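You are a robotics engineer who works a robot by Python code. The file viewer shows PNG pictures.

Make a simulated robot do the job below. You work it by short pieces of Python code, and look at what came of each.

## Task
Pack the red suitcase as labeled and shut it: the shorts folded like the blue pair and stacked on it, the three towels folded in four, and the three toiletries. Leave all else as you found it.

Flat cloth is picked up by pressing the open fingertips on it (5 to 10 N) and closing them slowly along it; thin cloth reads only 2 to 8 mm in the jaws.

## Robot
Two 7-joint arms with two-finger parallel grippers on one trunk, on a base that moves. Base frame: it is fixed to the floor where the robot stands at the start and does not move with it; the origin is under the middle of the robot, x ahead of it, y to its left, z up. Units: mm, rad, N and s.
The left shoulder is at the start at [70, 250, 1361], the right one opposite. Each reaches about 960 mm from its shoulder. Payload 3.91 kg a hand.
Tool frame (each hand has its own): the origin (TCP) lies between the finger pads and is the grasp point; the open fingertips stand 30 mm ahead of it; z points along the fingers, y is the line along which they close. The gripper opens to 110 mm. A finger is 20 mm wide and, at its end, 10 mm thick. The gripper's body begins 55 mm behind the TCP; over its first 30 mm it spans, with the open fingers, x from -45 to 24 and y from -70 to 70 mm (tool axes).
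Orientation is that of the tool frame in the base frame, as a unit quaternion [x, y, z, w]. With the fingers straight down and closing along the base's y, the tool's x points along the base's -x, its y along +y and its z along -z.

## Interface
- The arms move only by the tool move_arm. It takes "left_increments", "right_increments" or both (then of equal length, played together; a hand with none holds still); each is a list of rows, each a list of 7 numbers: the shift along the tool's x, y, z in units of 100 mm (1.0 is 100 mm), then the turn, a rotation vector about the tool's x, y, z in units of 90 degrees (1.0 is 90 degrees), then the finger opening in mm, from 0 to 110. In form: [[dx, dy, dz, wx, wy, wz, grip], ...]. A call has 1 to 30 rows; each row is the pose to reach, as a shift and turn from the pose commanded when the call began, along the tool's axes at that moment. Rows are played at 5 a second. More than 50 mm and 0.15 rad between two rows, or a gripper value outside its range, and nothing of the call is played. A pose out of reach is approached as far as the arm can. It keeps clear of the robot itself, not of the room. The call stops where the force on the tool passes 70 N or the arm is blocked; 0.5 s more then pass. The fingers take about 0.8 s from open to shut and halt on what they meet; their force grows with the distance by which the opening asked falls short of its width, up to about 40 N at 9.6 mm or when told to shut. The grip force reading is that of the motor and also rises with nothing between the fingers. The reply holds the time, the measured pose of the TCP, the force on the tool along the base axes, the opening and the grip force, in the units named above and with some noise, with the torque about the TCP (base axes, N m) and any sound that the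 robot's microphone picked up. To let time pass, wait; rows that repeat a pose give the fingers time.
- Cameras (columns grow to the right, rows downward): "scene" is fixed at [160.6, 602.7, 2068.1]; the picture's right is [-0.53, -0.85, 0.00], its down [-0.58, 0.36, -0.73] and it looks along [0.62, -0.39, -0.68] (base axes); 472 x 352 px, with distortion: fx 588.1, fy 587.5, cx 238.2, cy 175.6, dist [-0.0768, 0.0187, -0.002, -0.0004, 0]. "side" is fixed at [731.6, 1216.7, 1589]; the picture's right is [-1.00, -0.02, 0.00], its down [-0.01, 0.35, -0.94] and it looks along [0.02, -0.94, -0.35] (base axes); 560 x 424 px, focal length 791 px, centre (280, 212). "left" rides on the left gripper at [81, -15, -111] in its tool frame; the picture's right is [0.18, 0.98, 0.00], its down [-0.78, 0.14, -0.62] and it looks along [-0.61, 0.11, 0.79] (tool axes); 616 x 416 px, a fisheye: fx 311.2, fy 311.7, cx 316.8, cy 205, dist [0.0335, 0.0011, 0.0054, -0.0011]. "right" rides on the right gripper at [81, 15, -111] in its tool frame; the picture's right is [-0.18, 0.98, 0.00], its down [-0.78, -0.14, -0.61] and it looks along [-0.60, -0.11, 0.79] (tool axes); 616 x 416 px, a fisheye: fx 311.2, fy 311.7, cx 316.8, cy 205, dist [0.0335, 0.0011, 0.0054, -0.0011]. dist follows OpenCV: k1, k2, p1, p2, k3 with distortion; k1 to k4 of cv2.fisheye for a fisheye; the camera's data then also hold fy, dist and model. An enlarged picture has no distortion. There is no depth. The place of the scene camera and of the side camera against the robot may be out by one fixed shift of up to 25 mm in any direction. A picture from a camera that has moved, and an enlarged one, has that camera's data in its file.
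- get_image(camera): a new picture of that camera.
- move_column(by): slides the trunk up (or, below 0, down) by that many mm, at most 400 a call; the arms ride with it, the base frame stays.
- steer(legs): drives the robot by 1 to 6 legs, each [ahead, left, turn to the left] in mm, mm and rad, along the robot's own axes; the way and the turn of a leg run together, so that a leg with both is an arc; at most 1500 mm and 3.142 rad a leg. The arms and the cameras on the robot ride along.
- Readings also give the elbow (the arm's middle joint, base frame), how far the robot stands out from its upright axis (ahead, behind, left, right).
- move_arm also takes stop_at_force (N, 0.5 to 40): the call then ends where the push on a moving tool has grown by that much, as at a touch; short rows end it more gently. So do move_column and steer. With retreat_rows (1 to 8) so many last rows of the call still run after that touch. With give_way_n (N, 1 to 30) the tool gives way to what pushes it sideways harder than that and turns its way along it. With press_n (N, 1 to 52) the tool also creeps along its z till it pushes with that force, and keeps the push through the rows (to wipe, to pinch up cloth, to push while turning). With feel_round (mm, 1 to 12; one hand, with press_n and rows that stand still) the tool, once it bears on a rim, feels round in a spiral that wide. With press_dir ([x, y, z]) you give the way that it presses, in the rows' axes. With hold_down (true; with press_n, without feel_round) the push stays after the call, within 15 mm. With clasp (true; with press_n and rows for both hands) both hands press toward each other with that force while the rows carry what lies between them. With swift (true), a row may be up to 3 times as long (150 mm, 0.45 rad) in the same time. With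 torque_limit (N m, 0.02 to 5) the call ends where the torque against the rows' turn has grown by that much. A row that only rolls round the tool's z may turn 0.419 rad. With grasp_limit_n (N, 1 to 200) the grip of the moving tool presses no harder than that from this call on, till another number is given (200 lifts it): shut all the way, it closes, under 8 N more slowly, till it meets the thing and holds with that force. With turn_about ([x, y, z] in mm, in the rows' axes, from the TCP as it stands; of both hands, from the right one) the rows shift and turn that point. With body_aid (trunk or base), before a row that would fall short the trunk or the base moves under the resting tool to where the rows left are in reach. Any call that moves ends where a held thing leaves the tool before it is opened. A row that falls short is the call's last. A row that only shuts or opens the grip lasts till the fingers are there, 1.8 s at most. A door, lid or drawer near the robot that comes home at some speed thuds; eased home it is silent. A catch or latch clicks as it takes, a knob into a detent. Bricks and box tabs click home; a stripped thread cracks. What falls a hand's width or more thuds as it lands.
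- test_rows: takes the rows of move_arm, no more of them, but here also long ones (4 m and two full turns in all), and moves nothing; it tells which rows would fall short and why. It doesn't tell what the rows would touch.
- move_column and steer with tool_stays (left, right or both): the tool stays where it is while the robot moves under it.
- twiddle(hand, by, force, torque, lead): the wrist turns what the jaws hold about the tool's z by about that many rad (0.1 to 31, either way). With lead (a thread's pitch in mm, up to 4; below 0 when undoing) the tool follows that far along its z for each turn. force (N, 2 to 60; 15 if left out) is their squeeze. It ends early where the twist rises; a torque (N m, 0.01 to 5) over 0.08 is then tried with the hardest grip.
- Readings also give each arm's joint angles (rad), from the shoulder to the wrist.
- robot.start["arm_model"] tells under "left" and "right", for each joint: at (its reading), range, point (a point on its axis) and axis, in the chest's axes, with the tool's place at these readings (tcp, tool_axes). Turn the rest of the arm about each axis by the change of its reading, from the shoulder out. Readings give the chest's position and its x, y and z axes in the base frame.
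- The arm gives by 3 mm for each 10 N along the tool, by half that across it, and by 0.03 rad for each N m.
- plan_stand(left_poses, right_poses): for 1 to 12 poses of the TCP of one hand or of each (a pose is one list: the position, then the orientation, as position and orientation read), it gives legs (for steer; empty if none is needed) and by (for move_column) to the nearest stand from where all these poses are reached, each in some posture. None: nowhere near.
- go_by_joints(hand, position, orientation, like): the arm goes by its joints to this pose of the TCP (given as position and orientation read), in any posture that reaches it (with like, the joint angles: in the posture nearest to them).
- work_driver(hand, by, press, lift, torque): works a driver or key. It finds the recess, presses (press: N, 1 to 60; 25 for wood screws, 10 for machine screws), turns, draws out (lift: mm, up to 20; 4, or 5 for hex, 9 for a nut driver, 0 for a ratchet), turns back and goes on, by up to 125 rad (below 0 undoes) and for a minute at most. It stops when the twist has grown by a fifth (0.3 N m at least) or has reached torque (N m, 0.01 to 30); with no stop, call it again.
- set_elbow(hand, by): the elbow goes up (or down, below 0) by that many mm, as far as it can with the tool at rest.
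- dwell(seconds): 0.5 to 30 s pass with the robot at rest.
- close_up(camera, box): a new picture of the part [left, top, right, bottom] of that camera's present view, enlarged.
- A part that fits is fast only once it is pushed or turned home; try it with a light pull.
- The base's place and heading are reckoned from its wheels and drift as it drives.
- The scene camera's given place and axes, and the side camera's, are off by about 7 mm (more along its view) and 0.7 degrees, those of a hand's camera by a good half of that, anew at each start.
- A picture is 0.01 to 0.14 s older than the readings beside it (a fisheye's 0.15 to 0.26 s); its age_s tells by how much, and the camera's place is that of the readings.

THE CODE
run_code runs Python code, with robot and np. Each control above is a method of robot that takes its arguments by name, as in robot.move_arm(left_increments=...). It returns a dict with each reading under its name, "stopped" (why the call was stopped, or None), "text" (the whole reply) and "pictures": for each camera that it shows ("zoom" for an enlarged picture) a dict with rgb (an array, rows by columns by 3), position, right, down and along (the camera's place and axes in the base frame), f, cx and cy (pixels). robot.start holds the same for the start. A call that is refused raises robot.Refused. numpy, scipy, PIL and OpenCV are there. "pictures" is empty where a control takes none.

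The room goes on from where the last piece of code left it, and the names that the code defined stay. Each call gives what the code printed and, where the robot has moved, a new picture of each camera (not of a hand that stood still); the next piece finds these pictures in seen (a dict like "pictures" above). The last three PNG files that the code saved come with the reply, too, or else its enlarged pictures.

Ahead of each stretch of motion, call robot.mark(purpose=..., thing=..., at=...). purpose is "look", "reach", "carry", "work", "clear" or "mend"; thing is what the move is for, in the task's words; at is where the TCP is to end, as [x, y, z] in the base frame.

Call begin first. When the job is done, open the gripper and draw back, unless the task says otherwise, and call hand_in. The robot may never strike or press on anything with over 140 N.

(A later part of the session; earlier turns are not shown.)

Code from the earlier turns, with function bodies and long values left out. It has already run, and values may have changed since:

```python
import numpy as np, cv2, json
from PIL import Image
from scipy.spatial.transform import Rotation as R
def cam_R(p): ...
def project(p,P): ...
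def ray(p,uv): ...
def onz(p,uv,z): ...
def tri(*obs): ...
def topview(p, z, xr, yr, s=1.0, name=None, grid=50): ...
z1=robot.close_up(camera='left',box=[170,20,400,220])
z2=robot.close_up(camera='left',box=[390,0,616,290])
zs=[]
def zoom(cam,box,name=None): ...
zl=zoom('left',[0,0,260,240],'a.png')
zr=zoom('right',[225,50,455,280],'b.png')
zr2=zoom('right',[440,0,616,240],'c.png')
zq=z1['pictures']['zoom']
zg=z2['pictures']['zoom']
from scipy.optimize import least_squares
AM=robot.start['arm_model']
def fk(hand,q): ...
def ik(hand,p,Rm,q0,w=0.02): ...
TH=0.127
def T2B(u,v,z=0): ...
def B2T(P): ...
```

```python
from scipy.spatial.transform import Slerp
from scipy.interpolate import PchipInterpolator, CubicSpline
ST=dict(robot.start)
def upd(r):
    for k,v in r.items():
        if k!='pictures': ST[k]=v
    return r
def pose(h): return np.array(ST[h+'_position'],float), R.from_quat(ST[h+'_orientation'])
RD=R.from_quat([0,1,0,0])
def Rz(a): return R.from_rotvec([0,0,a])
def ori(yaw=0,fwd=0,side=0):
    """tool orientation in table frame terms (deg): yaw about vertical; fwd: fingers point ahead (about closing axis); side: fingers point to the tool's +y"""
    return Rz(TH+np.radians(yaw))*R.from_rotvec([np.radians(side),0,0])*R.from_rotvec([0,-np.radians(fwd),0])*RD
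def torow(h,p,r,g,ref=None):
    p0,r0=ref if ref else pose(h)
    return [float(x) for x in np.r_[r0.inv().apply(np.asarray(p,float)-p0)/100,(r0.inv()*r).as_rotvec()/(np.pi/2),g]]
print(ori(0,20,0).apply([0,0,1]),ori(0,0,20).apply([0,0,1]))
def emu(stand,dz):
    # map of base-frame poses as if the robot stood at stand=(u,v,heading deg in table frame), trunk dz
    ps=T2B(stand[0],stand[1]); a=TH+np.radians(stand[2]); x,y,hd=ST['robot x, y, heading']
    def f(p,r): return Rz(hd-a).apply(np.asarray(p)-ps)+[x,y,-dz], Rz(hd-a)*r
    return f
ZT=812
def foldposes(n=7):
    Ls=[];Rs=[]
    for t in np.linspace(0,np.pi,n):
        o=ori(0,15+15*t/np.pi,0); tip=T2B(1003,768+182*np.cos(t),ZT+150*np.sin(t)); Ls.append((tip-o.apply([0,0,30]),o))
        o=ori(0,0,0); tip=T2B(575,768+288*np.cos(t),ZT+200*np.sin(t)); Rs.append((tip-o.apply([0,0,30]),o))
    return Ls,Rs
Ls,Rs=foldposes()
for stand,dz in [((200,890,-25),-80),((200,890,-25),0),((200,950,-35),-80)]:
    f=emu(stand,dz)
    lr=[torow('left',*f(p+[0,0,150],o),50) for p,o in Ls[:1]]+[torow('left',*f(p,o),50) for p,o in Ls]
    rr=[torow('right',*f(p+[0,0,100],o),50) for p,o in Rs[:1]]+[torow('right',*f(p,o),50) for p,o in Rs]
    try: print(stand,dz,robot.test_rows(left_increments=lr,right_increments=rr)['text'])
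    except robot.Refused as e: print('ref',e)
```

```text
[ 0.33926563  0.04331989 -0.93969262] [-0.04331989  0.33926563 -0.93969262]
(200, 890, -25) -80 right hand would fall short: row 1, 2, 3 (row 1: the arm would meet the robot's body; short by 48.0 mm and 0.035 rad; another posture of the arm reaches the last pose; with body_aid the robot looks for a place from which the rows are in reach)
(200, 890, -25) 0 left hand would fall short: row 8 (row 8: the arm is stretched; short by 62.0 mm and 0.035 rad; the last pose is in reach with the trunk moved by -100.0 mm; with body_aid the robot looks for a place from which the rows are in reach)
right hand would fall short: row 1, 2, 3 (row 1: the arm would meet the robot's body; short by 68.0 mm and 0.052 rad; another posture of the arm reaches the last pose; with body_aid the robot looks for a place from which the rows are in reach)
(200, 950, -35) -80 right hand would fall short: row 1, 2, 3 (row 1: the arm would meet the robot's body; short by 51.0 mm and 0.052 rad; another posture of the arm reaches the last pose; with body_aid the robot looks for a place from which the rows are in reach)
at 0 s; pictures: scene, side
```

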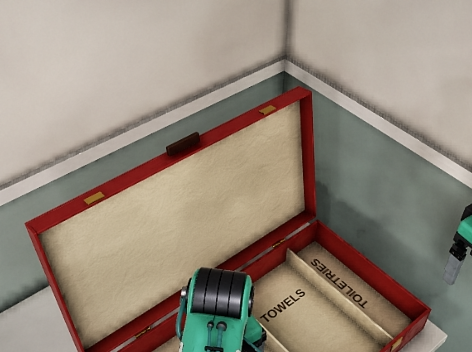

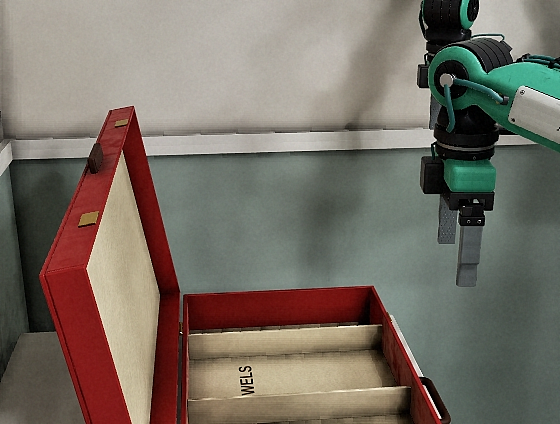

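```python
def tst(lr,rr):
    kw={}
    if lr: kw['left_increments']=lr
    if rr: kw['right_increments']=rr
    try:
        t=robot.test_rows(**kw)['text']
        import re
        return re.sub(r'; with body_aid[^)]*','',t)
    except robot.Refused as e: return 'ref '+str(e)
Ws,Hs=foldposes()
for stand,dz,far in [((200,1050,-25),-120,'left'),((200,1100,-40),-120,'left'),((200,1200,-40),-100,'left'),((200,650,30),-100,'right'),((200,700,20),-100,'right'),((200,750,10),-120,'right'),((200,600,40),-100,'right'),((160,700,20),-120,'right')]:
    f=emu(stand,dz); near='right' if far=='left' else 'left'
    rows={far:[torow(far,*f(p+[0,0,150],o),50) for p,o in Ws[:1]]+[torow(far,*f(p,o),50) for p,o in Ws],
          near:[torow(near,*f(p+[0,0,100],o),50) for p,o in Hs[:1]]+[torow(near,*f(p,o),50) for p,o in Hs]}
    print(stand,dz,far,tst(rows['left'],rows['right']))
```

```text
(200, 1050, -25) -120 left left hand would fall short: row 6, 7, 8 (row 6: joint 4 at its end (1 is at the shoulder); short by 27.0 mm and 0.017 rad; no clear posture reaches the last pose from here; it does with the base 200.0 mm ahead and 0.0 to the left)
(200, 1100, -40) -120 left left hand would fall short: row 7, 8 (row 7: the arm is stretched; short by 64.0 mm and 0.035 rad; no clear posture reaches the last pose from here; it does with the base 200.0 mm ahead and 0.0 to the left)
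(200, 1200, -40) -100 left left hand would fall short: row 6, 7, 8 (row 6: joint 4 at its end (1 is at the shoulder); short by 91.0 mm and 0.052 rad; no clear posture reaches the last pose from here; it does with the base 200.0 mm ahead and 0.0 to the left and the trunk moved by -150.0)
(200, 650, 30) -100 right left hand would fall short: row 7, 8 (row 7: the arm would meet the robot's body; short by 54.0 mm and 0.0 rad; no clear posture reaches the last pose from here; it does with the base -71.0 mm ahead and -71.0 to the left; it does with the tool turned by [-0.454, 0.262, 0.0] rad about the base axes)
(200, 700, 20) -100 right left hand would fall short: row 7, 8 (row 7: the arm would meet the robot's body; short by 35.0 mm and 0.0 rad; no clear posture reaches the last pose from here; it does with the base -71.0 mm ahead and -71.0 to the left; it does with the tool turned by [-0.489, 0.175, 0.0] rad about the base axes)
right hand would fall short: row 2 (row 2: the arm is stretched; short by 47.0 mm and 0.0 rad; another posture of the arm reaches the last pose)
(200, 750, 10) -120 right left hand would fall short: row 7, 8 (row 7: the arm would meet the robot's body; short by 13.0 mm and 0.0 rad; no clear posture reaches the last pose from here; it does with the base -71.0 mm ahead and -71.0 to the left; it does with the tool turned by [-0.524, 0.087, 0.0] rad about the base axes)
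right hand would fall short: row 2, 3 (row 2: joint 2, 4 at its end (1 is at the shoulder); short by 103.0 mm and 0.0 rad; another posture of the arm reaches the last pose)
(200, 600, 40) -100 right left hand would fall short: row 7, 8 (row 7: the arm would meet the robot's body; short by 70.0 mm and 0.0 rad; no clear posture reaches the last pose from here; it does with the base -71.0 mm ahead and -71.0 to the left and the trunk moved by -150.0)
(160, 700, 20) -120 right left hand would fall short: row 7, 8 (row 7: the arm would meet the robot's body; short by 37.0 mm and 0.0 rad; no clear posture reaches the last pose from here; it does with the base -71.0 mm ahead and -71.0 to the left; it does with the tool turned by [-0.489, 0.175, 0.0] rad about the base axes)
right hand would fall short: row 1, 2, 3 (row 1: the arm is stretched; short by 15.0 mm and 0.017 rad; another posture of the arm reaches the last pose)
at 0 s; pictures: scene, side
```

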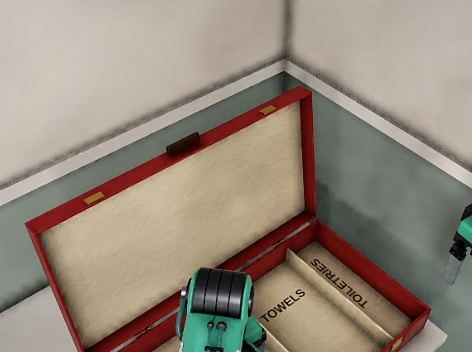

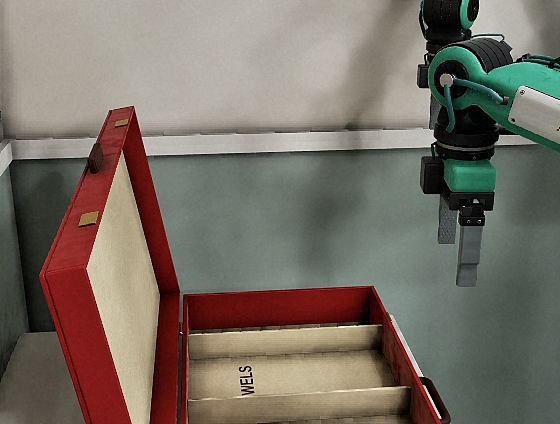

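```python
def P_(tip,o): return (tip-o.apply([0,0,30]),o)
for hd in (-30,-35):
    f=emu((200,1050,hd),-110)
    l=[P_(T2B(1003,950,ZT+150),ori()),P_(T2B(1003,950,ZT),ori()),P_(T2B(1003,895,ZT+125),ori(0,5,5))]
    r=[P_(T2B(575,1056,ZT+120),ori()),P_(T2B(575,1056,ZT),ori()),P_(T2B(575,895,ZT+170),ori())]
    f2=emu((200,795,hd),-110)
    l2=[P_(T2B(1003,586,ZT+15),ori(0,15,25))]; r2=[P_(T2B(575,480,ZT+15),ori())]
    print(hd,tst([torow('left',*f(*a),50) for a in l]+[torow('left',*f2(*a),50) for a in l2],[torow('right',*f(*a),50) for a in r]+[torow('right',*f2(*a),50) for a in r2]))
```

```text
-30 every row is in reach
-35 every row is in reach
at 0 s; pictures: scene, side
```

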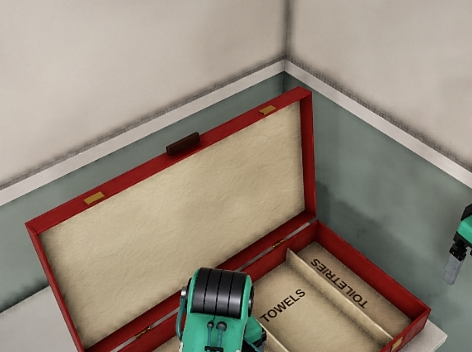

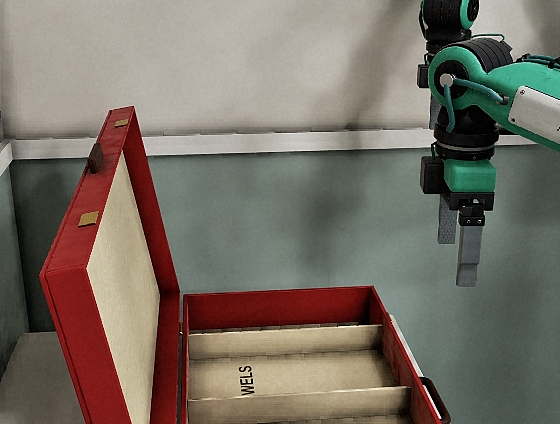

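```python
def leg_to(u,v,hd):
    x,y,h=ST['robot x, y, heading']; t=T2B(u,v); a=TH+np.radians(hd)-h
    d=Rz(-h).apply([t[0]-x,t[1]-y,0])[:2]
    if abs(a)>1e-4:
        V=np.array([[np.sin(a),-(1-np.cos(a))],[1-np.cos(a),np.sin(a)]])/a; d=np.linalg.solve(V,d)
    return [float(d[0]),float(d[1]),float(a)]
def brief(r=None):
    if r is not None and r.get('stopped'): print('STOPPED:',r['stopped'])
    x,y,h=ST['robot x, y, heading']
    print('t',ST['time'],'base(T)',B2T([x,y,0])[:2].round(),round(np.degrees(h-TH),1),'chest z',ST['chest position'][2])
    for hn in ('left','right'):
        p,o=pose(hn); tip=B2T(p+o.apply([0,0,30])); zz=B2T(o.apply([0,0,1])); yy=B2T(o.apply([0,1,0]))
        print(' ',hn,'tip(T)',tip.round(1),'z',zz.round(2),'y',yy.round(2),'grip',ST[hn+'_grip_width'],ST[hn+'_gripper_force'],'F',ST[hn+'_wrist_force'],'elbow(T)',B2T(ST[hn+'_elbow']).round())
def mark(purpose,thing,at): robot.mark(purpose=purpose,thing=thing,at=[float(a) for a in at])
def drive(u,v,hd,**kw):
    r=upd(robot.steer(legs=[leg_to(u,v,hd)],**kw)); brief(r); return r
mark('reach','shorts',T2B(1003,950,ZT+30))
r=drive(200,1050,-32); print(r['text'])
```

```text
t 6.1 base(T) [ 213. 1030.] -33.7 chest z 1360.6
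  left tip(T) [ 887.5 1041.6 1203.4] z [-0.   -0.01 -1.  ] y [ 0.55  0.84 -0.01] grip 110.1 0.0 F [-0.1, 0.1, 0.3] elbow(T) [ 768. 1386. 1340.]
  right tip(T) [ 561.2  672.7 1222. ] z [ 0.01  0.   -1.  ] y [0.55 0.83 0.  ] grip 110.1 0.0 F [-0.1, 0.2, 0.1] elbow(T) [ 278.  579. 1672.]
time: 6.1
left_position: [748.4, 1145.9, 1233.4]
left_orientation: [0.225, 0.974, -0.004, 0.001]
left_wrist_force: [-0.1, 0.1, 0.3]
left_ft_torque: [-0.02, -0.01, 0.0]
left_grip_width: 110.1
left_gripper_force: 0.0
left_joint angles: [1.428, 1.11, -1.216, 1.836, 1.567, -1.798, 0.721]
left_elbow: [585.8, 1472.1, 1339.8]
right_position: [471.3, 738.3, 1252.0]
right_orientation: [0.228, 0.974, 0.002, 0.002]
right_wrist_force: [-0.1, 0.2, 0.1]
right_ft_torque: [-0.02, -0.02, 0.02]
right_grip_width: 110.1
right_gripper_force: 0.0
right_joint angles: [2.538, 0.264, -2.512, 2.025, 2.41, -0.857, 0.96]
right_elbow: [202.2, 609.9, 1672.0]
trunk travel left (down, up): [-796.0, 144.0]
robot x, y, heading: [80.7, 1048.8, -0.462]
stands out: [610.0, 290.0, 680.0, 420.0]
chest position: [88.0, 1052.2, 1360.6]
chest axes: [[0.8953, -0.4454, -0.0035], [0.4454, 0.8953, -0.0017], [0.0039, -0.0001, 1.0]]
at 6 s; pictures: scene, right, left, side
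```

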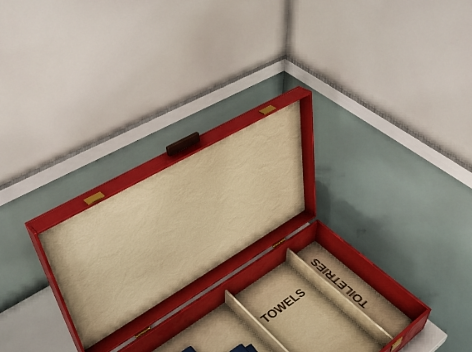

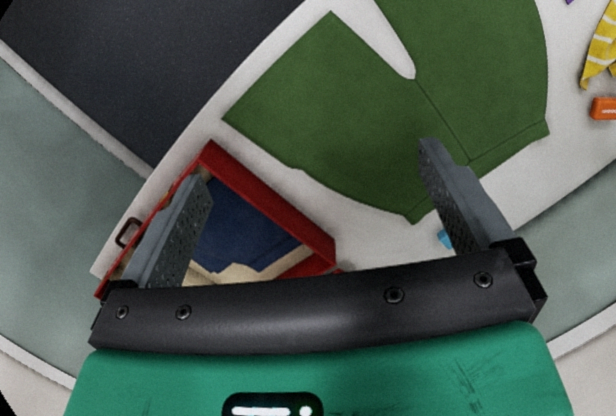

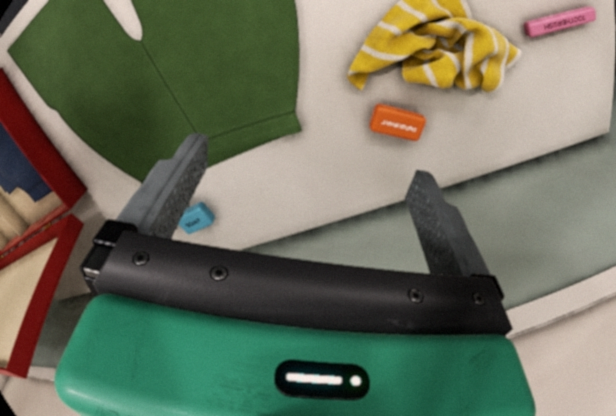

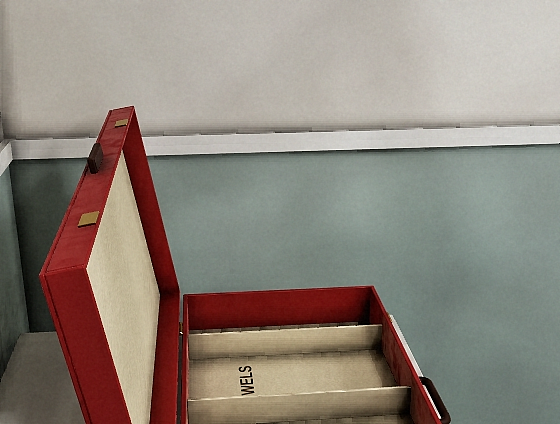

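```python
def tv(ps,z,ur,vr,s=1.0,name=None,grid=50,gain=1.0):
    if isinstance(ps,dict): ps=[ps]
    us=np.arange(ur[1],ur[0],-1/s); vs=np.arange(vr[1],vr[0],-1/s)
    U,V=np.meshgrid(us,vs,indexing='ij')
    P=np.stack([U*np.cos(TH)-V*np.sin(TH),U*np.sin(TH)+V*np.cos(TH),np.full_like(U,z)],-1)
    im=np.zeros(U.shape+(3,),np.uint8)
    for p in ps:
        uv=project(p,P).astype(np.float32); H,W=p['rgb'].shape[:2]
        ok=(uv[...,0]>=0)&(uv[...,0]<=W-1)&(uv[...,1]>=0)&(uv[...,1]<=H-1)
        a=cv2.remap(p['rgb'],uv[...,0],uv[...,1],cv2.INTER_CUBIC); im[ok]=a[ok]
    if gain!=1: im=np.clip(im.astype(float)*gain,0,255).astype(np.uint8)
    if grid:
        ov=im.copy()
        gu=range(int(np.ceil(ur[0]/grid))*grid,int(ur[1]),grid); gv=range(int(np.ceil(vr[0]/grid))*grid,int(vr[1]),grid)
        for x in gu: r=int((ur[1]-x)*s); cv2.line(ov,(0,r),(im.shape[1],r),(0,255,255),1)
        for y in gv: c=int((vr[1]-y)*s); cv2.line(ov,(c,0),(c,im.shape[0]),(0,255,255),1)
        im=cv2.addWeighted(ov,0.25,im,0.75,0)
        for x in gu: cv2.putText(im,str(x),(2,int((ur[1]-x)*s)-2),cv2.FONT_HERSHEY_SIMPLEX,0.4,(255,0,255),1)
        for y in gv: cv2.putText(im,str(y),(int((vr[1]-y)*s)+2,12),cv2.FONT_HERSHEY_SIMPLEX,0.4,(255,0,255),1)
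    if name: Image.fromarray(im).save(name)
    return im
def zoomT(cam,ur,vr,z=None,name=None):
    """enlarged picture that covers a table-frame rectangle (as far as allowed)"""
    z=ZT if z is None else z
    p=robot.get_image(camera=cam)['pictures'][cam]; H,W=p['rgb'].shape[:2]
    pts=np.array([T2B(u,v,z) for u in np.linspace(*ur,5) for v in np.linspace(*vr,5)])
    uv=project(p,pts); lo=uv.min(0); hi=uv.max(0); c=(lo+hi)/2; s=(hi-lo).max()/2+4
    b=[max(0,c[0]-s),max(0,c[1]-s),min(W,c[0]+s),min(H,c[1]+s)]
    if b[3]<b[1]+10: b[1],b[3]=(0,10) if c[1]<H/2 else (H-10,H)
    if b[2]<b[0]+10: b[0],b[2]=(0,10) if c[0]<W/2 else (W-10,W)
    return zoom(cam,b,name)
L1=seen['left']; R1=seen['right']
wl=zoom('left',[100,0,600,10]); wl2=zoom('left',[300,0,616,10])
wr=zoom('right',[200,0,580,200])
tv([wl,wl2],ZT,(450,1300),(400,1750),1.0,'a.png')
tv([wr],ZT+3,(450,1250),(300,1250),1.2,'b.png')
Image.fromarray(wl2['rgb']).save('c.png')
```

```text
at 6 s; pictures: a.png, b.png, c.png
```

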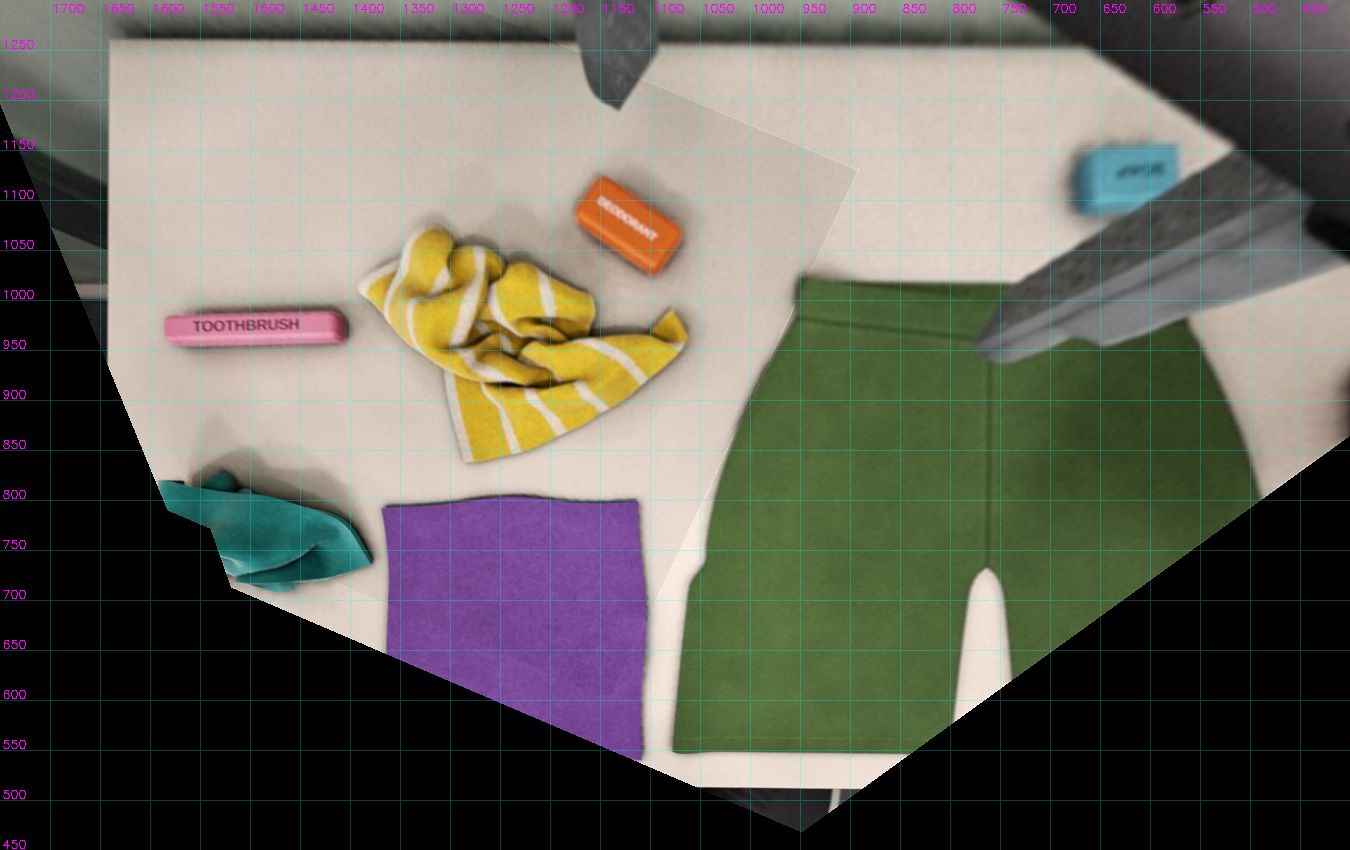

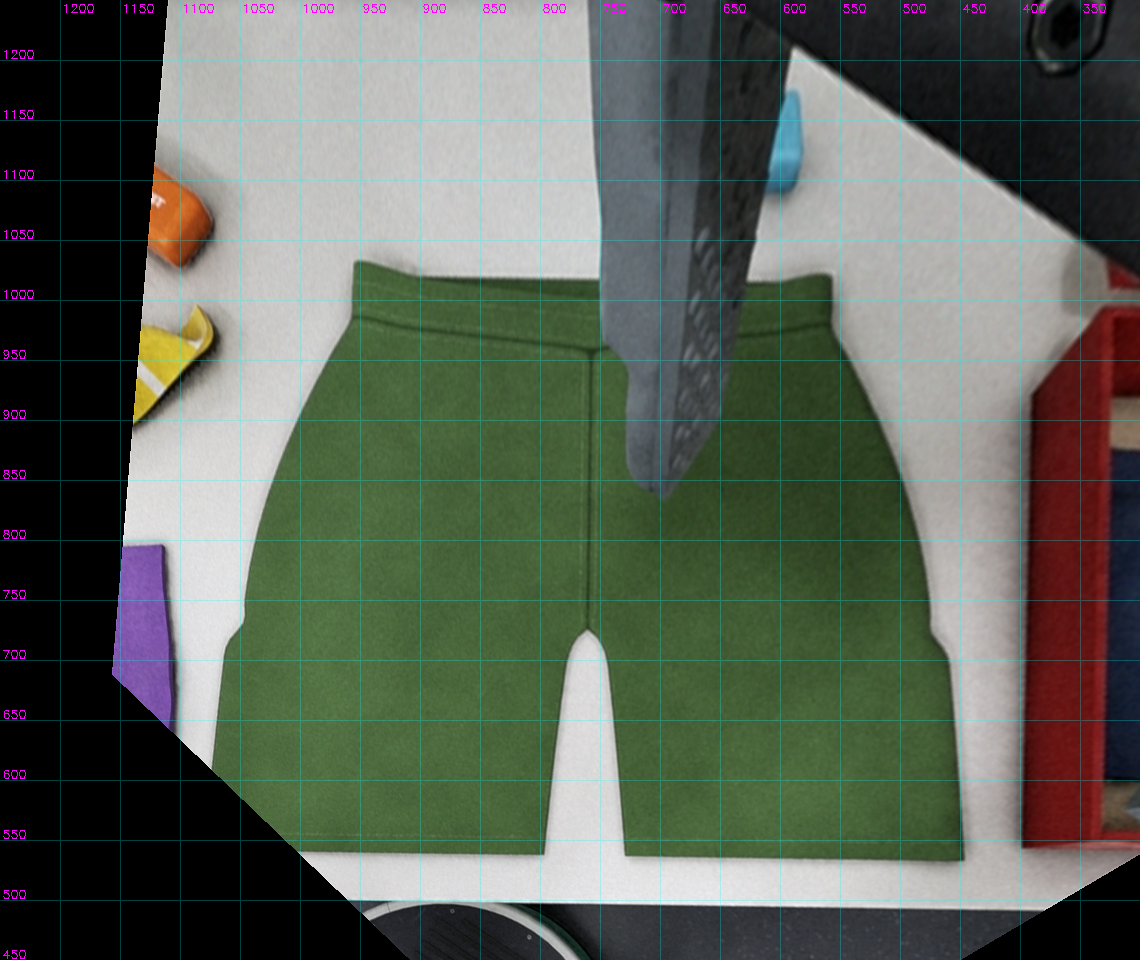

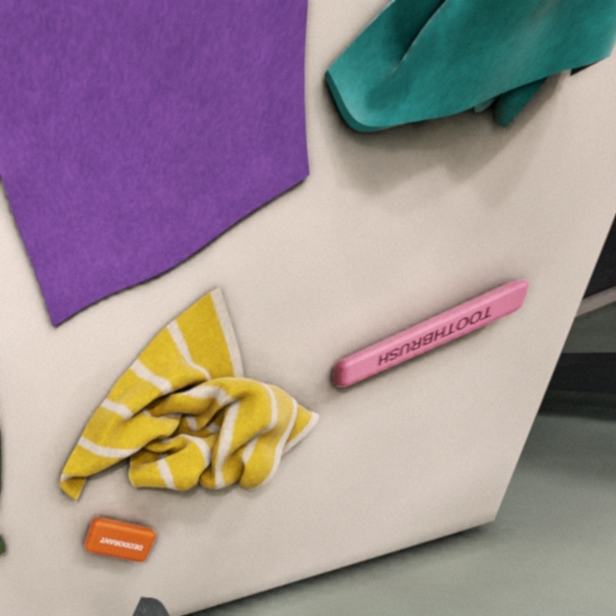

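```python
GR={'left':110.,'right':110.}
def tipT(h):
    p,o=pose(h); return B2T(p+o.apply([0,0,30]))
def curve(h,wps,M=400,knots=None):
    """wps: list of (tip in table frame, orientation or None, grip or None); dense smooth curve from the present pose"""
    p0,o0=pose(h); T=[p0+o0.apply([0,0,30])]; O=[o0]; G=[GR[h]]
    for t,o,g in wps:
        T.append(T2B(*t)); O.append(O[-1] if o is None else o); G.append(G[-1] if g is None else g)
    T=np.array(T)
    if knots is None:
        d=[max(np.linalg.norm(T[i+1]-T[i]),330*(O[i].inv()*O[i+1]).magnitude(),1e-3) for i in range(len(T)-1)]
        k=np.r_[0,np.cumsum(d)]; k/=k[-1]
    else: k=np.array(knots,float)
    fp=PchipInterpolator(k,T); fo=Slerp(k,R.concatenate(O))
    def f(s):
        s=np.clip(s,0,1); o=fo(s); return fp(s)-o.apply([0,0,30]),o,np.interp(s,k,G)
    return f
def plan(paths,step=42,rot=0.125,ease=(True,True),knots=None,nmin=2,hold=0):
    fs={h:curve(h,w,knots=knots) for h,w in paths.items()}
    s=np.linspace(0,1,601); c=np.zeros(600)
    for h,f in fs.items():
        p,o,g=f(s); c=np.maximum(c,np.maximum(np.linalg.norm(np.diff(p,axis=0),axis=1)/step,(o[:-1].inv()*o[1:]).magnitude()/rot))
    cum=np.r_[0,np.cumsum(c+1e-9)]; tot=cum[-1]
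    n=max(nmin,int(np.ceil(tot)))
    while True:
        w=np.ones(n)
        if ease[0] and n>2: w[0]=0.5
        if ease[1] and n>2:
            w[-1]=0.35
            if n>4: w[-2]=0.7
        if tot/w.sum()<=1.0: break
        n+=1
    ss=np.interp(np.cumsum(w)/w.sum()*tot,cum,s); ss[-1]=1
    out={}
    for h,f in fs.items():
        p,o,g=f(ss); out[h]=[(p[i],o[i],float(g[i])) for i in range(n)]; out[h]+= [out[h][-1]]*hold
    return out
def mkrows(pl,a=0,b=None): return {h+'_increments':[torow(h,*x) for x in v[a:b]] for h,v in pl.items()}
def check(pl):
    n=len(next(iter(pl.values()))); idx=np.unique(np.linspace(0,n-1,min(n,30)).round().astype(int))
    rw={h:[torow(h,*v[i]) for i in idx] for h,v in pl.items()}
    return f'{n} rows: '+tst(rw.get('left'),rw.get('right'))
def play(pl,quiet=False,**kw):
    n=len(next(iter(pl.values()))); k=int(np.ceil(n/30)); cuts=np.linspace(0,n,k+1).round().astype(int)
    for a,b in zip(cuts[:-1],cuts[1:]):
        r=upd(robot.move_arm(**mkrows(pl,a,b),**kw))
        for h,v in pl.items(): GR[h]=v[b-1][2]
        if r['stopped']: break
    if not quiet: brief(r)
    extra=[l for l in r['text'].split('\n') if not any(l.startswith(x) for x in ('time','left_','right_','trunk','robot x','stands','chest'))]
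    if extra: print('  >>',extra)
    return r
def go(paths,test=True,step=42,rot=0.125,ease=(True,True),knots=None,nmin=2,hold=0,quiet=False,**kw):
    pl=plan(paths,step,rot,ease,knots,nmin,hold)
    if test:
        t=check(pl)
        if 'every row is in reach' not in t: print('NOT PLAYED',t); raise RuntimeError('reach')
    return play(pl,quiet,**kw)
mark('reach','shorts',T2B(1000,918,ZT+30))
r=upd(robot.move_column(by=-110)); brief(r)
r=go({'left':[((1000,918,ZT+80),ori(),42)],'right':[((590,900,1010),ori(-12),70),((572,1045,ZT+80),ori(),42)]})
```

```text
t 8.0 base(T) [ 213. 1030.] -33.7 chest z 1251.0
  left tip(T) [ 886.8 1041.4 1094.8] z [ 0.   -0.01 -1.  ] y [ 0.55  0.84 -0.01] grip 110.1 0.1 F [0.4, -0.4, -0.4] elbow(T) [ 768. 1386. 1231.]
  right tip(T) [ 560.5  672.5 1112.6] z [ 0.01  0.   -1.  ] y [0.55 0.83 0.  ] grip 110.1 0.1 F [-0.1, 0.3, 0.0] elbow(T) [ 279.  580. 1562.]
t 11.9 base(T) [ 213. 1030.] -33.7 chest z 1251.0
  left tip(T) [998.7 918.2 892.4] z [-0.  0. -1.] y [0. 1. 0.] grip 41.0 0.1 F [0.5, 0.3, -0.1] elbow(T) [ 798. 1232. 1151.]
  right tip(T) [ 570.5 1044.6  891.6] z [ 0.  0. -1.] y [-0.  1.  0.] grip 41.0 0.1 F [-0.1, 0.2, -0.1] elbow(T) [ 527.  707. 1263.]
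  >> ["left joints allow a turn about the tool's z of: [4.014, -1.92]", "right joints allow a turn about the tool's z of: [1.571, -4.363]"]
at 12 s; pictures: scene, right, left, side
```

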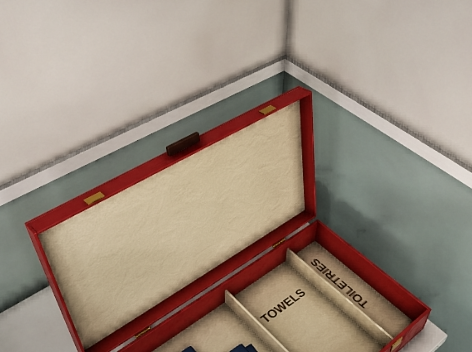

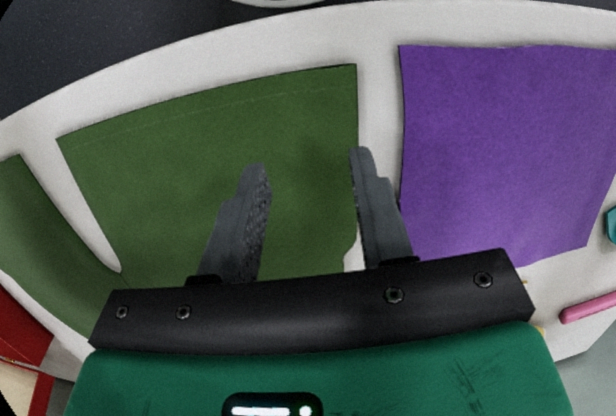

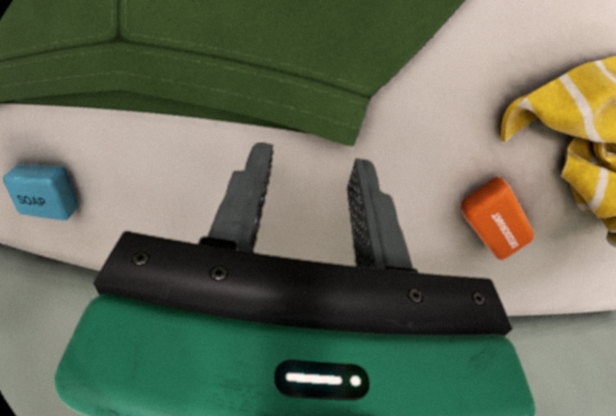

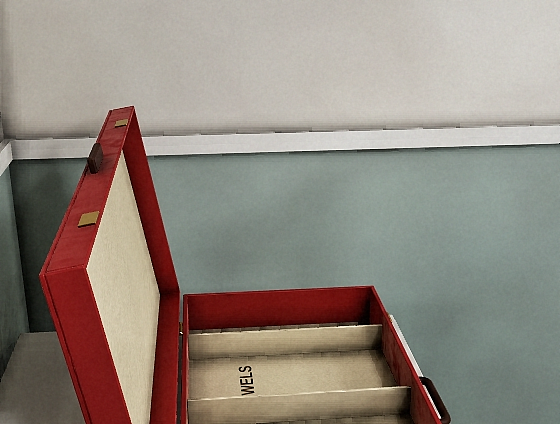

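```python
L2=seen['left']; R2=seen['right']
tv([L2],ZT+5,(850,1150),(700,1150),2.2,'a.png',grid=25)
tv([R2],ZT+3,(480,830),(750,1400),1.8,'b.png',grid=25)
def triT(*obs):
    X,e=tri(*obs); return B2T(X).round(1),e
print('waistL',triT((L2,(355,145)),(L1,(301,130)),(R1,(549,132))))
print('waist seam',triT((L2,(121,39)),(R1,(469,162))))
print('hem inner',triT((R2,(56,139)),(zg,(372,208))))
print('crotch',triT((R2,(121,272)),(R1,(415,79)),(L1,(140,39))))
print('purple',triT((R2,(587,246)),(wl2,(309,175))))
zoom('left',[200,0,420,200],'c.png')
# fingertip check
for h,p in (('left',L2),('right',R2)):
    P,o=pose(h); print(h,[project(p,P+o.apply([x,y,30])).round() for x in (10,-10) for y in (-20.5,20.5)])
```

```text
waistL (array([1017.2,  950.9,  823.5]), [0.9, 1.1, 0.9])
waist seam (array([961.8, 756.4, 806.4]), [2.9, 2.9])
hem inner (array([540.8, 800.1, 814. ]), [5.8, 5.8])
crotch (array([728.4, 760.7, 807.9]), [4.5, 2.6, 2.3])
purple (array([ 790.5, 1372. ,  814.1]), [4.0, 4.0])
left [array([282., 141.]), array([361., 154.]), array([278., 174.]), array([352., 185.])]
right [array([275., 155.]), array([354., 142.]), array([284., 186.]), array([358., 175.])]
at 12 s; pictures: a.png, b.png, c.png
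```

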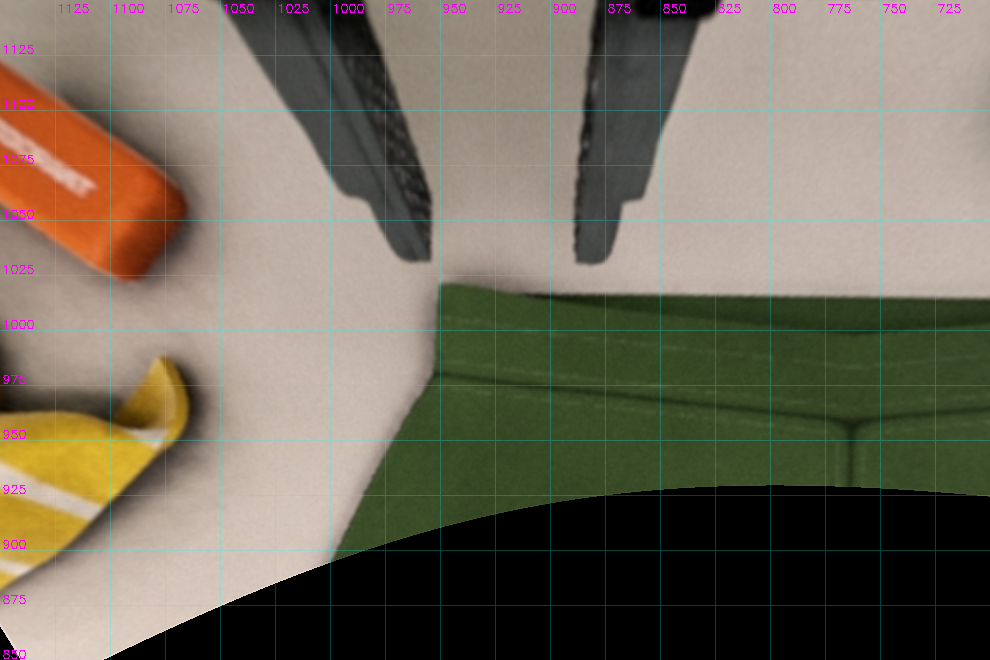

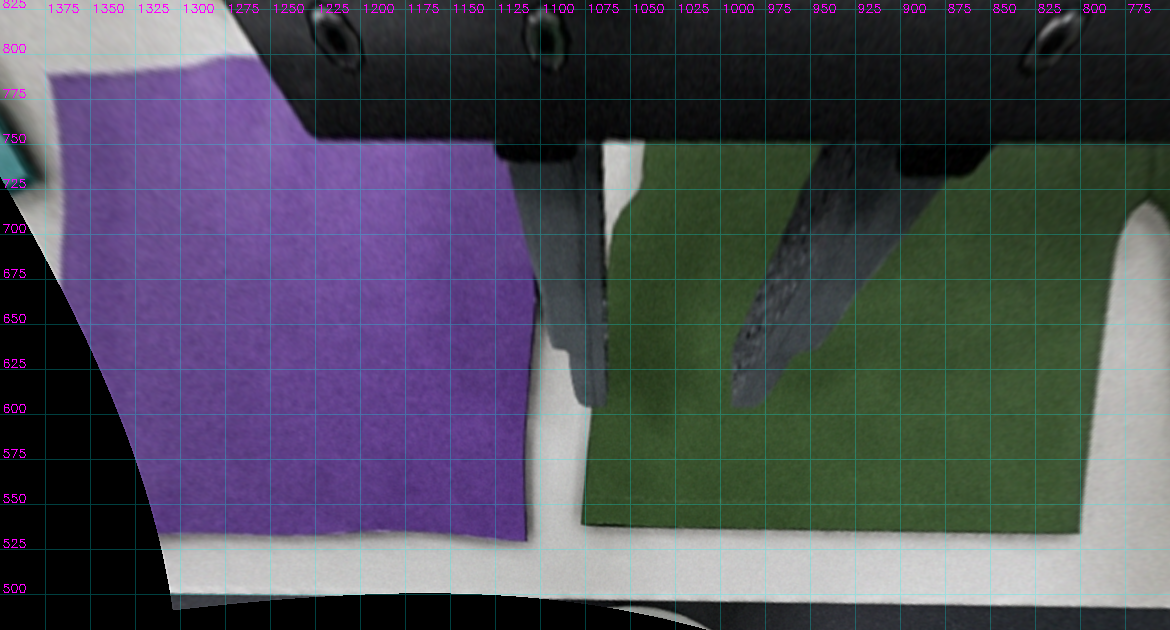

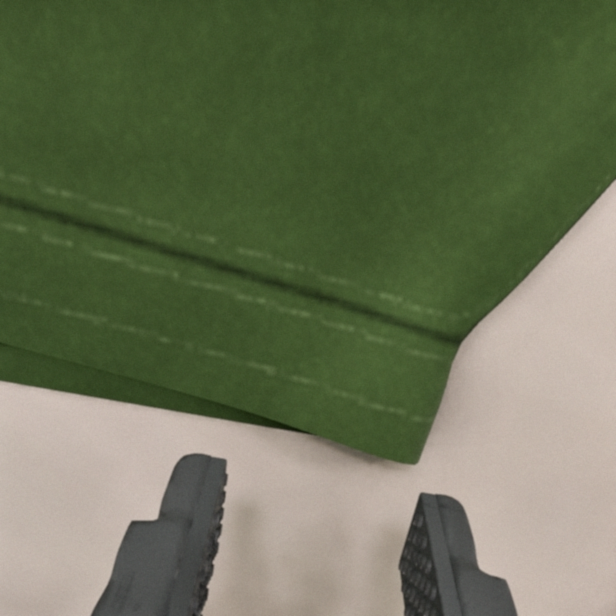

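```python
mark('reach','shorts',T2B(995,917,ZT+30))
r=go({'left':[((995,917,ZT+16),ori(),42)],'right':[((563,1043,ZT+16),ori(),42)]},step=30)
def still(hs,gs): return {h+'_increments':[[0,0,0,0,0,0,float(g)] for g in gs] for h in hs}
r=upd(robot.move_arm(**still(['left','right'],[42]*6),press_n=8)); brief(r); print(r['text'])
```

```text
t 13.1 base(T) [ 213. 1030.] -33.7 chest z 1250.9
  left tip(T) [995.1 916.6 827.2] z [ 0. -0. -1.] y [ 0.  1. -0.] grip 41.0 0.0 F [0.4, 0.2, -0.3] elbow(T) [ 791. 1222. 1123.]
  right tip(T) [ 563.3 1042.8  828.2] z [-0. -0. -1.] y [ 0.  1. -0.] grip 41.0 0.0 F [0.0, 0.2, 0.1] elbow(T) [ 515.  696. 1168.]
  >> ["left joints allow a turn about the tool's z of: [4.014, -1.92]", "right joints allow a turn about the tool's z of: [1.92, -4.538]"]
t 14.8 base(T) [ 213. 1030.] -33.7 chest z 1250.9
  left tip(T) [995.2 916.4 807.4] z [ 0. -0. -1.] y [ 0.  1. -0.] grip 41.0 0.1 F [0.5, 0.0, 0.8] elbow(T) [ 788. 1217. 1113.]
  right tip(T) [ 563.1 1042.6  813.4] z [ 0. -0. -1.] y [ 0.  1. -0.] grip 41.0 0.1 F [0.0, 0.2, 0.0] elbow(T) [ 513.  698. 1159.]
time: 14.8
left_position: [871.1, 1035.1, 837.4]
left_orientation: [-0.063, 0.998, -0.001, 0.001]
left_wrist_force: [0.5, 0.0, 0.8]
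left_mean force: [0.54, 0.0, 0.0]
left_ft_torque: [0.0, 0.03, 0.0]
left_grip_width: 41.0
left_gripper_force: 0.1
left_joint angles: [1.134, 0.634, -1.358, 1.082, 1.281, -1.358, 1.028]
left_elbow: [628.0, 1306.9, 1113.0]
right_position: [426.4, 1105.6, 843.4]
right_orientation: [-0.061, 0.998, -0.001, 0.001]
right_wrist_force: [0.0, 0.2, 0.0]
right_mean force: [-0.01, 0.19, -0.01]
right_ft_torque: [-0.01, 0.0, -0.01]
right_grip_width: 41.0
right_gripper_force: 0.1
right_joint angles: [1.346, -0.302, -2.004, 1.693, 1.293, -1.246, 1.504]
right_elbow: [420.8, 757.0, 1159.0]
left joints allow a turn about the tool's z of: [4.014, -1.92]
right joints allow a turn about the tool's z of: [1.92, -4.538]
trunk travel left (down, up): [-686.0, 254.0]
robot x, y, heading: [80.7, 1048.8, -0.462]
stands out: [760.0, 290.0, 550.0, 320.0]
chest position: [88.0, 1052.2, 1250.9]
chest axes: [[0.8953, -0.4455, -0.004], [0.4455, 0.8953, -0.0019], [0.0044, -0.0001, 1.0]]
at 15 s; pictures: scene, right, left, side
```

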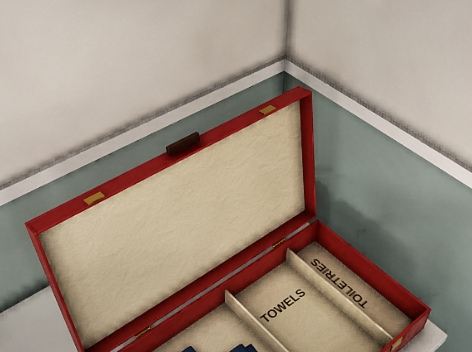

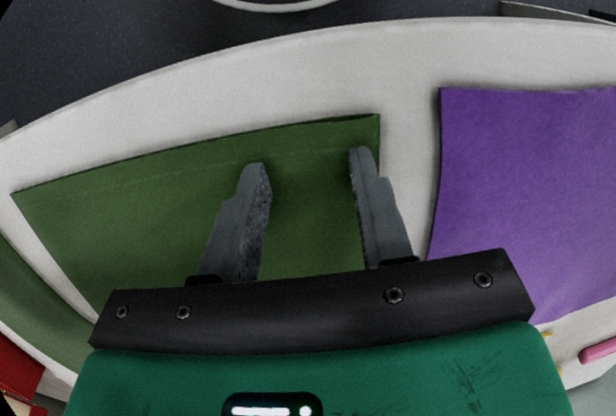

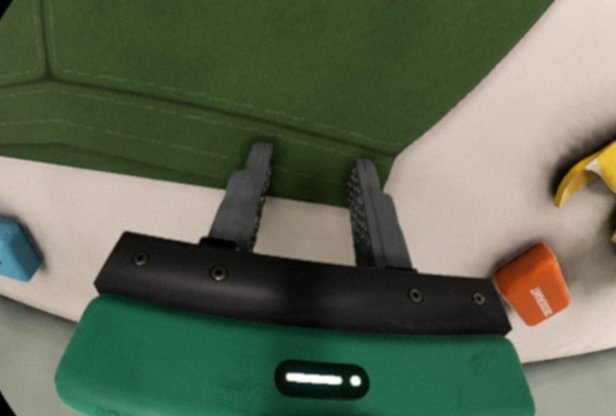

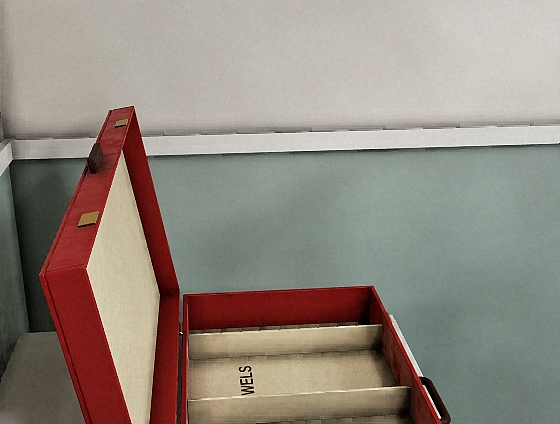

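```python
r=upd(robot.move_arm(**still(['left','right'],[42]*7),press_n=8)); brief(r); print(r.get('left_mean force'),r.get('right_mean force'))
```

```text
t 16.4 base(T) [ 213. 1030.] -33.7 chest z 1250.6
  left tip(T) [995.2 916.1 806.1] z [ 0. -0. -1.] y [ 0.  1. -0.] grip 41.0 0.0 F [0.0, 1.1, 8.6] elbow(T) [ 787. 1215. 1112.]
  right tip(T) [ 562.8 1042.6  803.9] z [ 0. -0. -1.] y [ 0.  1. -0.] grip 41.0 0.1 F [-1.3, -0.5, 8.5] elbow(T) [ 513.  699. 1152.]
[0.0, 0.75, 6.49] [-0.31, -0.1, 3.68]
at 16 s; pictures: scene, right, side
```

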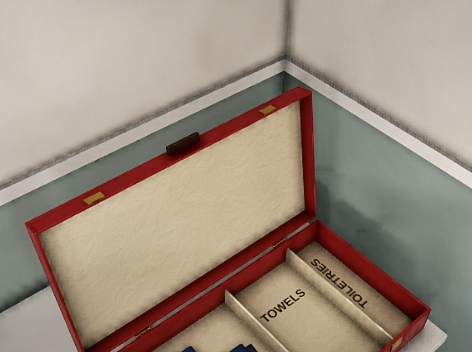

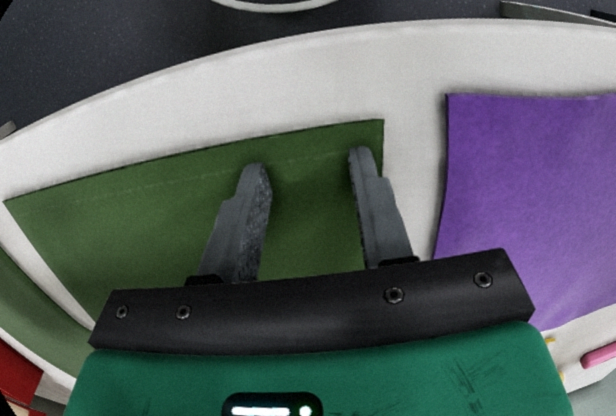

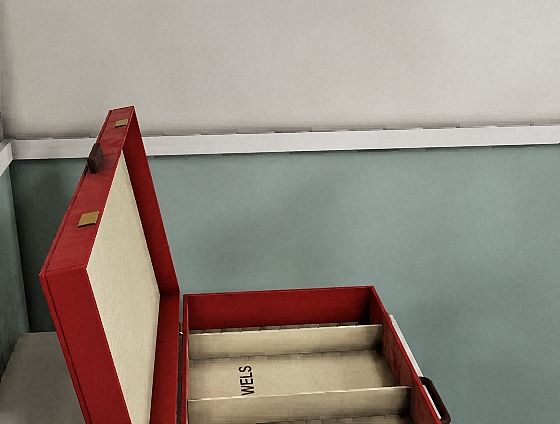

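```python
ZT=802
mark('work','shorts',T2B(995,897,ZT+33))
gs=list(np.linspace(42,0,9)[1:])+[0,0]
rows=[[0,-(42-max(g,4))/2/100,0,0,0,0,float(g)] for g in gs]
r=upd(robot.move_arm(left_increments=rows,right_increments=rows,press_n=8)); GR.update(left=0.,right=0.); brief(r)
a=zoom('left',[220,60,440,260])['rgb']; b=zoom('right',[200,60,420,260])['rgb']
Image.fromarray(np.hstack([a,b])).save('a.png')
```

```text
t 23.4 base(T) [ 213. 1030.] -33.7 chest z 1250.5
  left tip(T) [995.1 897.9 806.4] z [ 0. -0. -1.] y [-0.  1. -0.] grip 7.7 36.7 F [-0.7, 2.0, 7.3] elbow(T) [ 787. 1198. 1110.]
  right tip(T) [ 563.2 1025.   804.5] z [ 0.  0. -1.] y [0. 1. 0.] grip 7.0 8.3 F [0.1, 1.9, 9.5] elbow(T) [ 508.  681. 1154.]
at 23 s; pictures: scene, right, left, side, a.png
```

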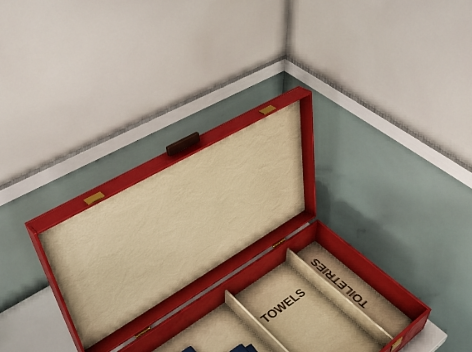

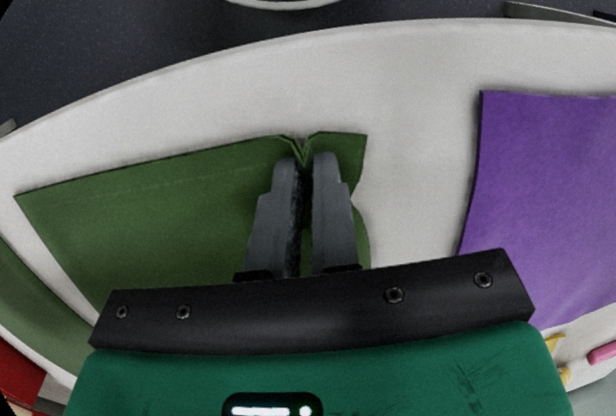

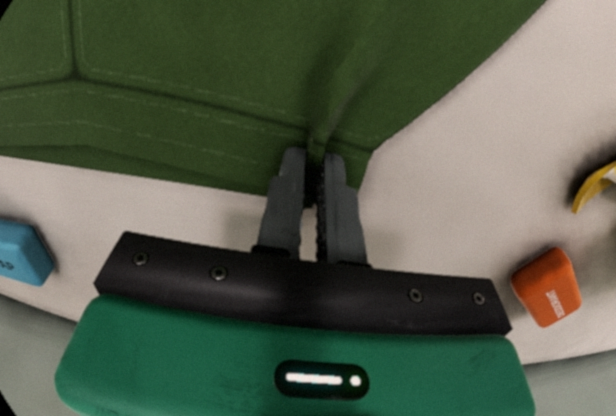

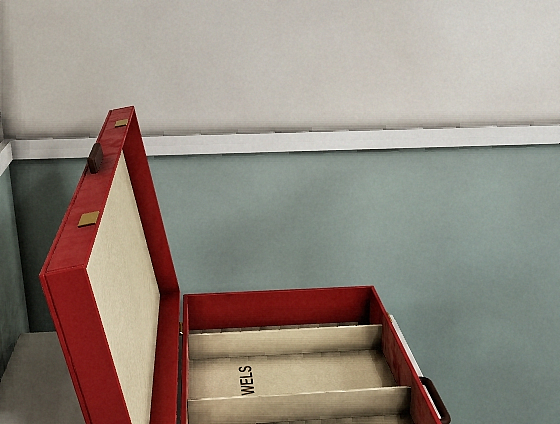

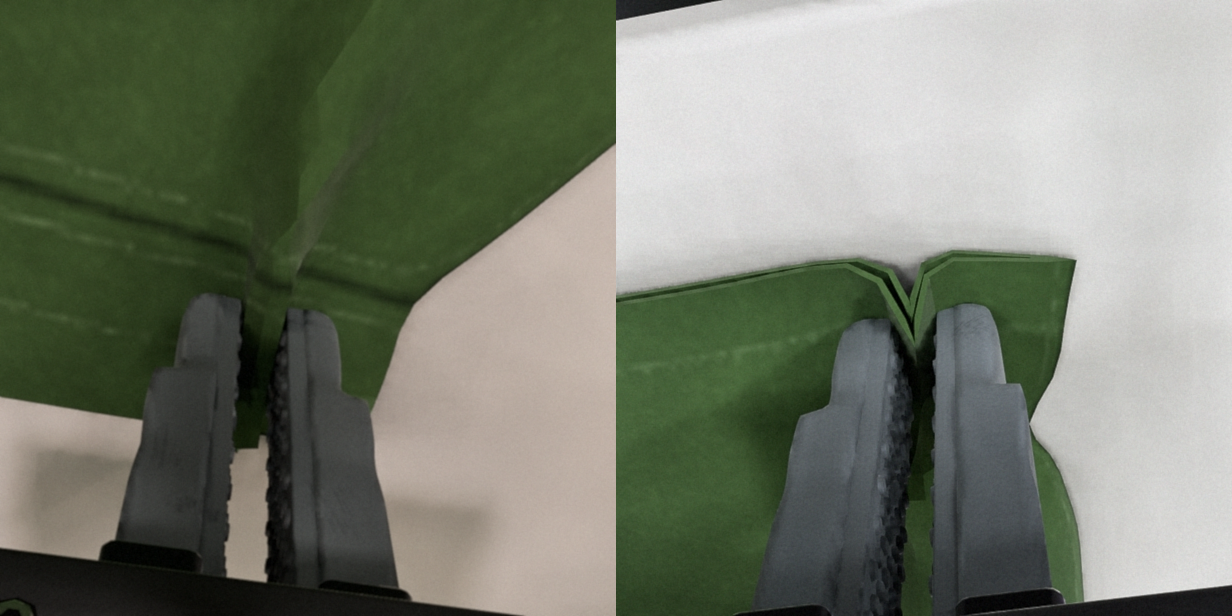

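```python
mark('work','shorts',T2B(995,635,ZT+40))
r=go({'left':[((995,892,845),ori(),0),((995,870,880),ori(0,0,8),0)],
      'right':[((564,1000,895),ori(),0),((568,886,1005),ori(0,0,8),0)]},step=32,knots=[0,0.4,1])
```

```text
t 25.9 base(T) [ 213. 1030.] -33.7 chest z 1251.3
  left tip(T) [994.6 869.4 875.7] z [-0.01  0.14 -0.99] y [-0.    0.99  0.14] grip 4.8 24.4 F [-0.6, -0.3, -0.3] elbow(T) [ 794. 1152. 1144.]
  right tip(T) [ 568.4  885.9 1002.1] z [-0.    0.13 -0.99] y [-0.    0.99  0.13] grip 6.4 5.3 F [0.7, 0.1, -0.6] elbow(T) [ 430.  517. 1264.]
  >> ["left joints allow a turn about the tool's z of: [4.014, -1.92]", "right joints allow a turn about the tool's z of: [1.745, -4.189]"]
at 26 s; pictures: scene, right, left, side
```

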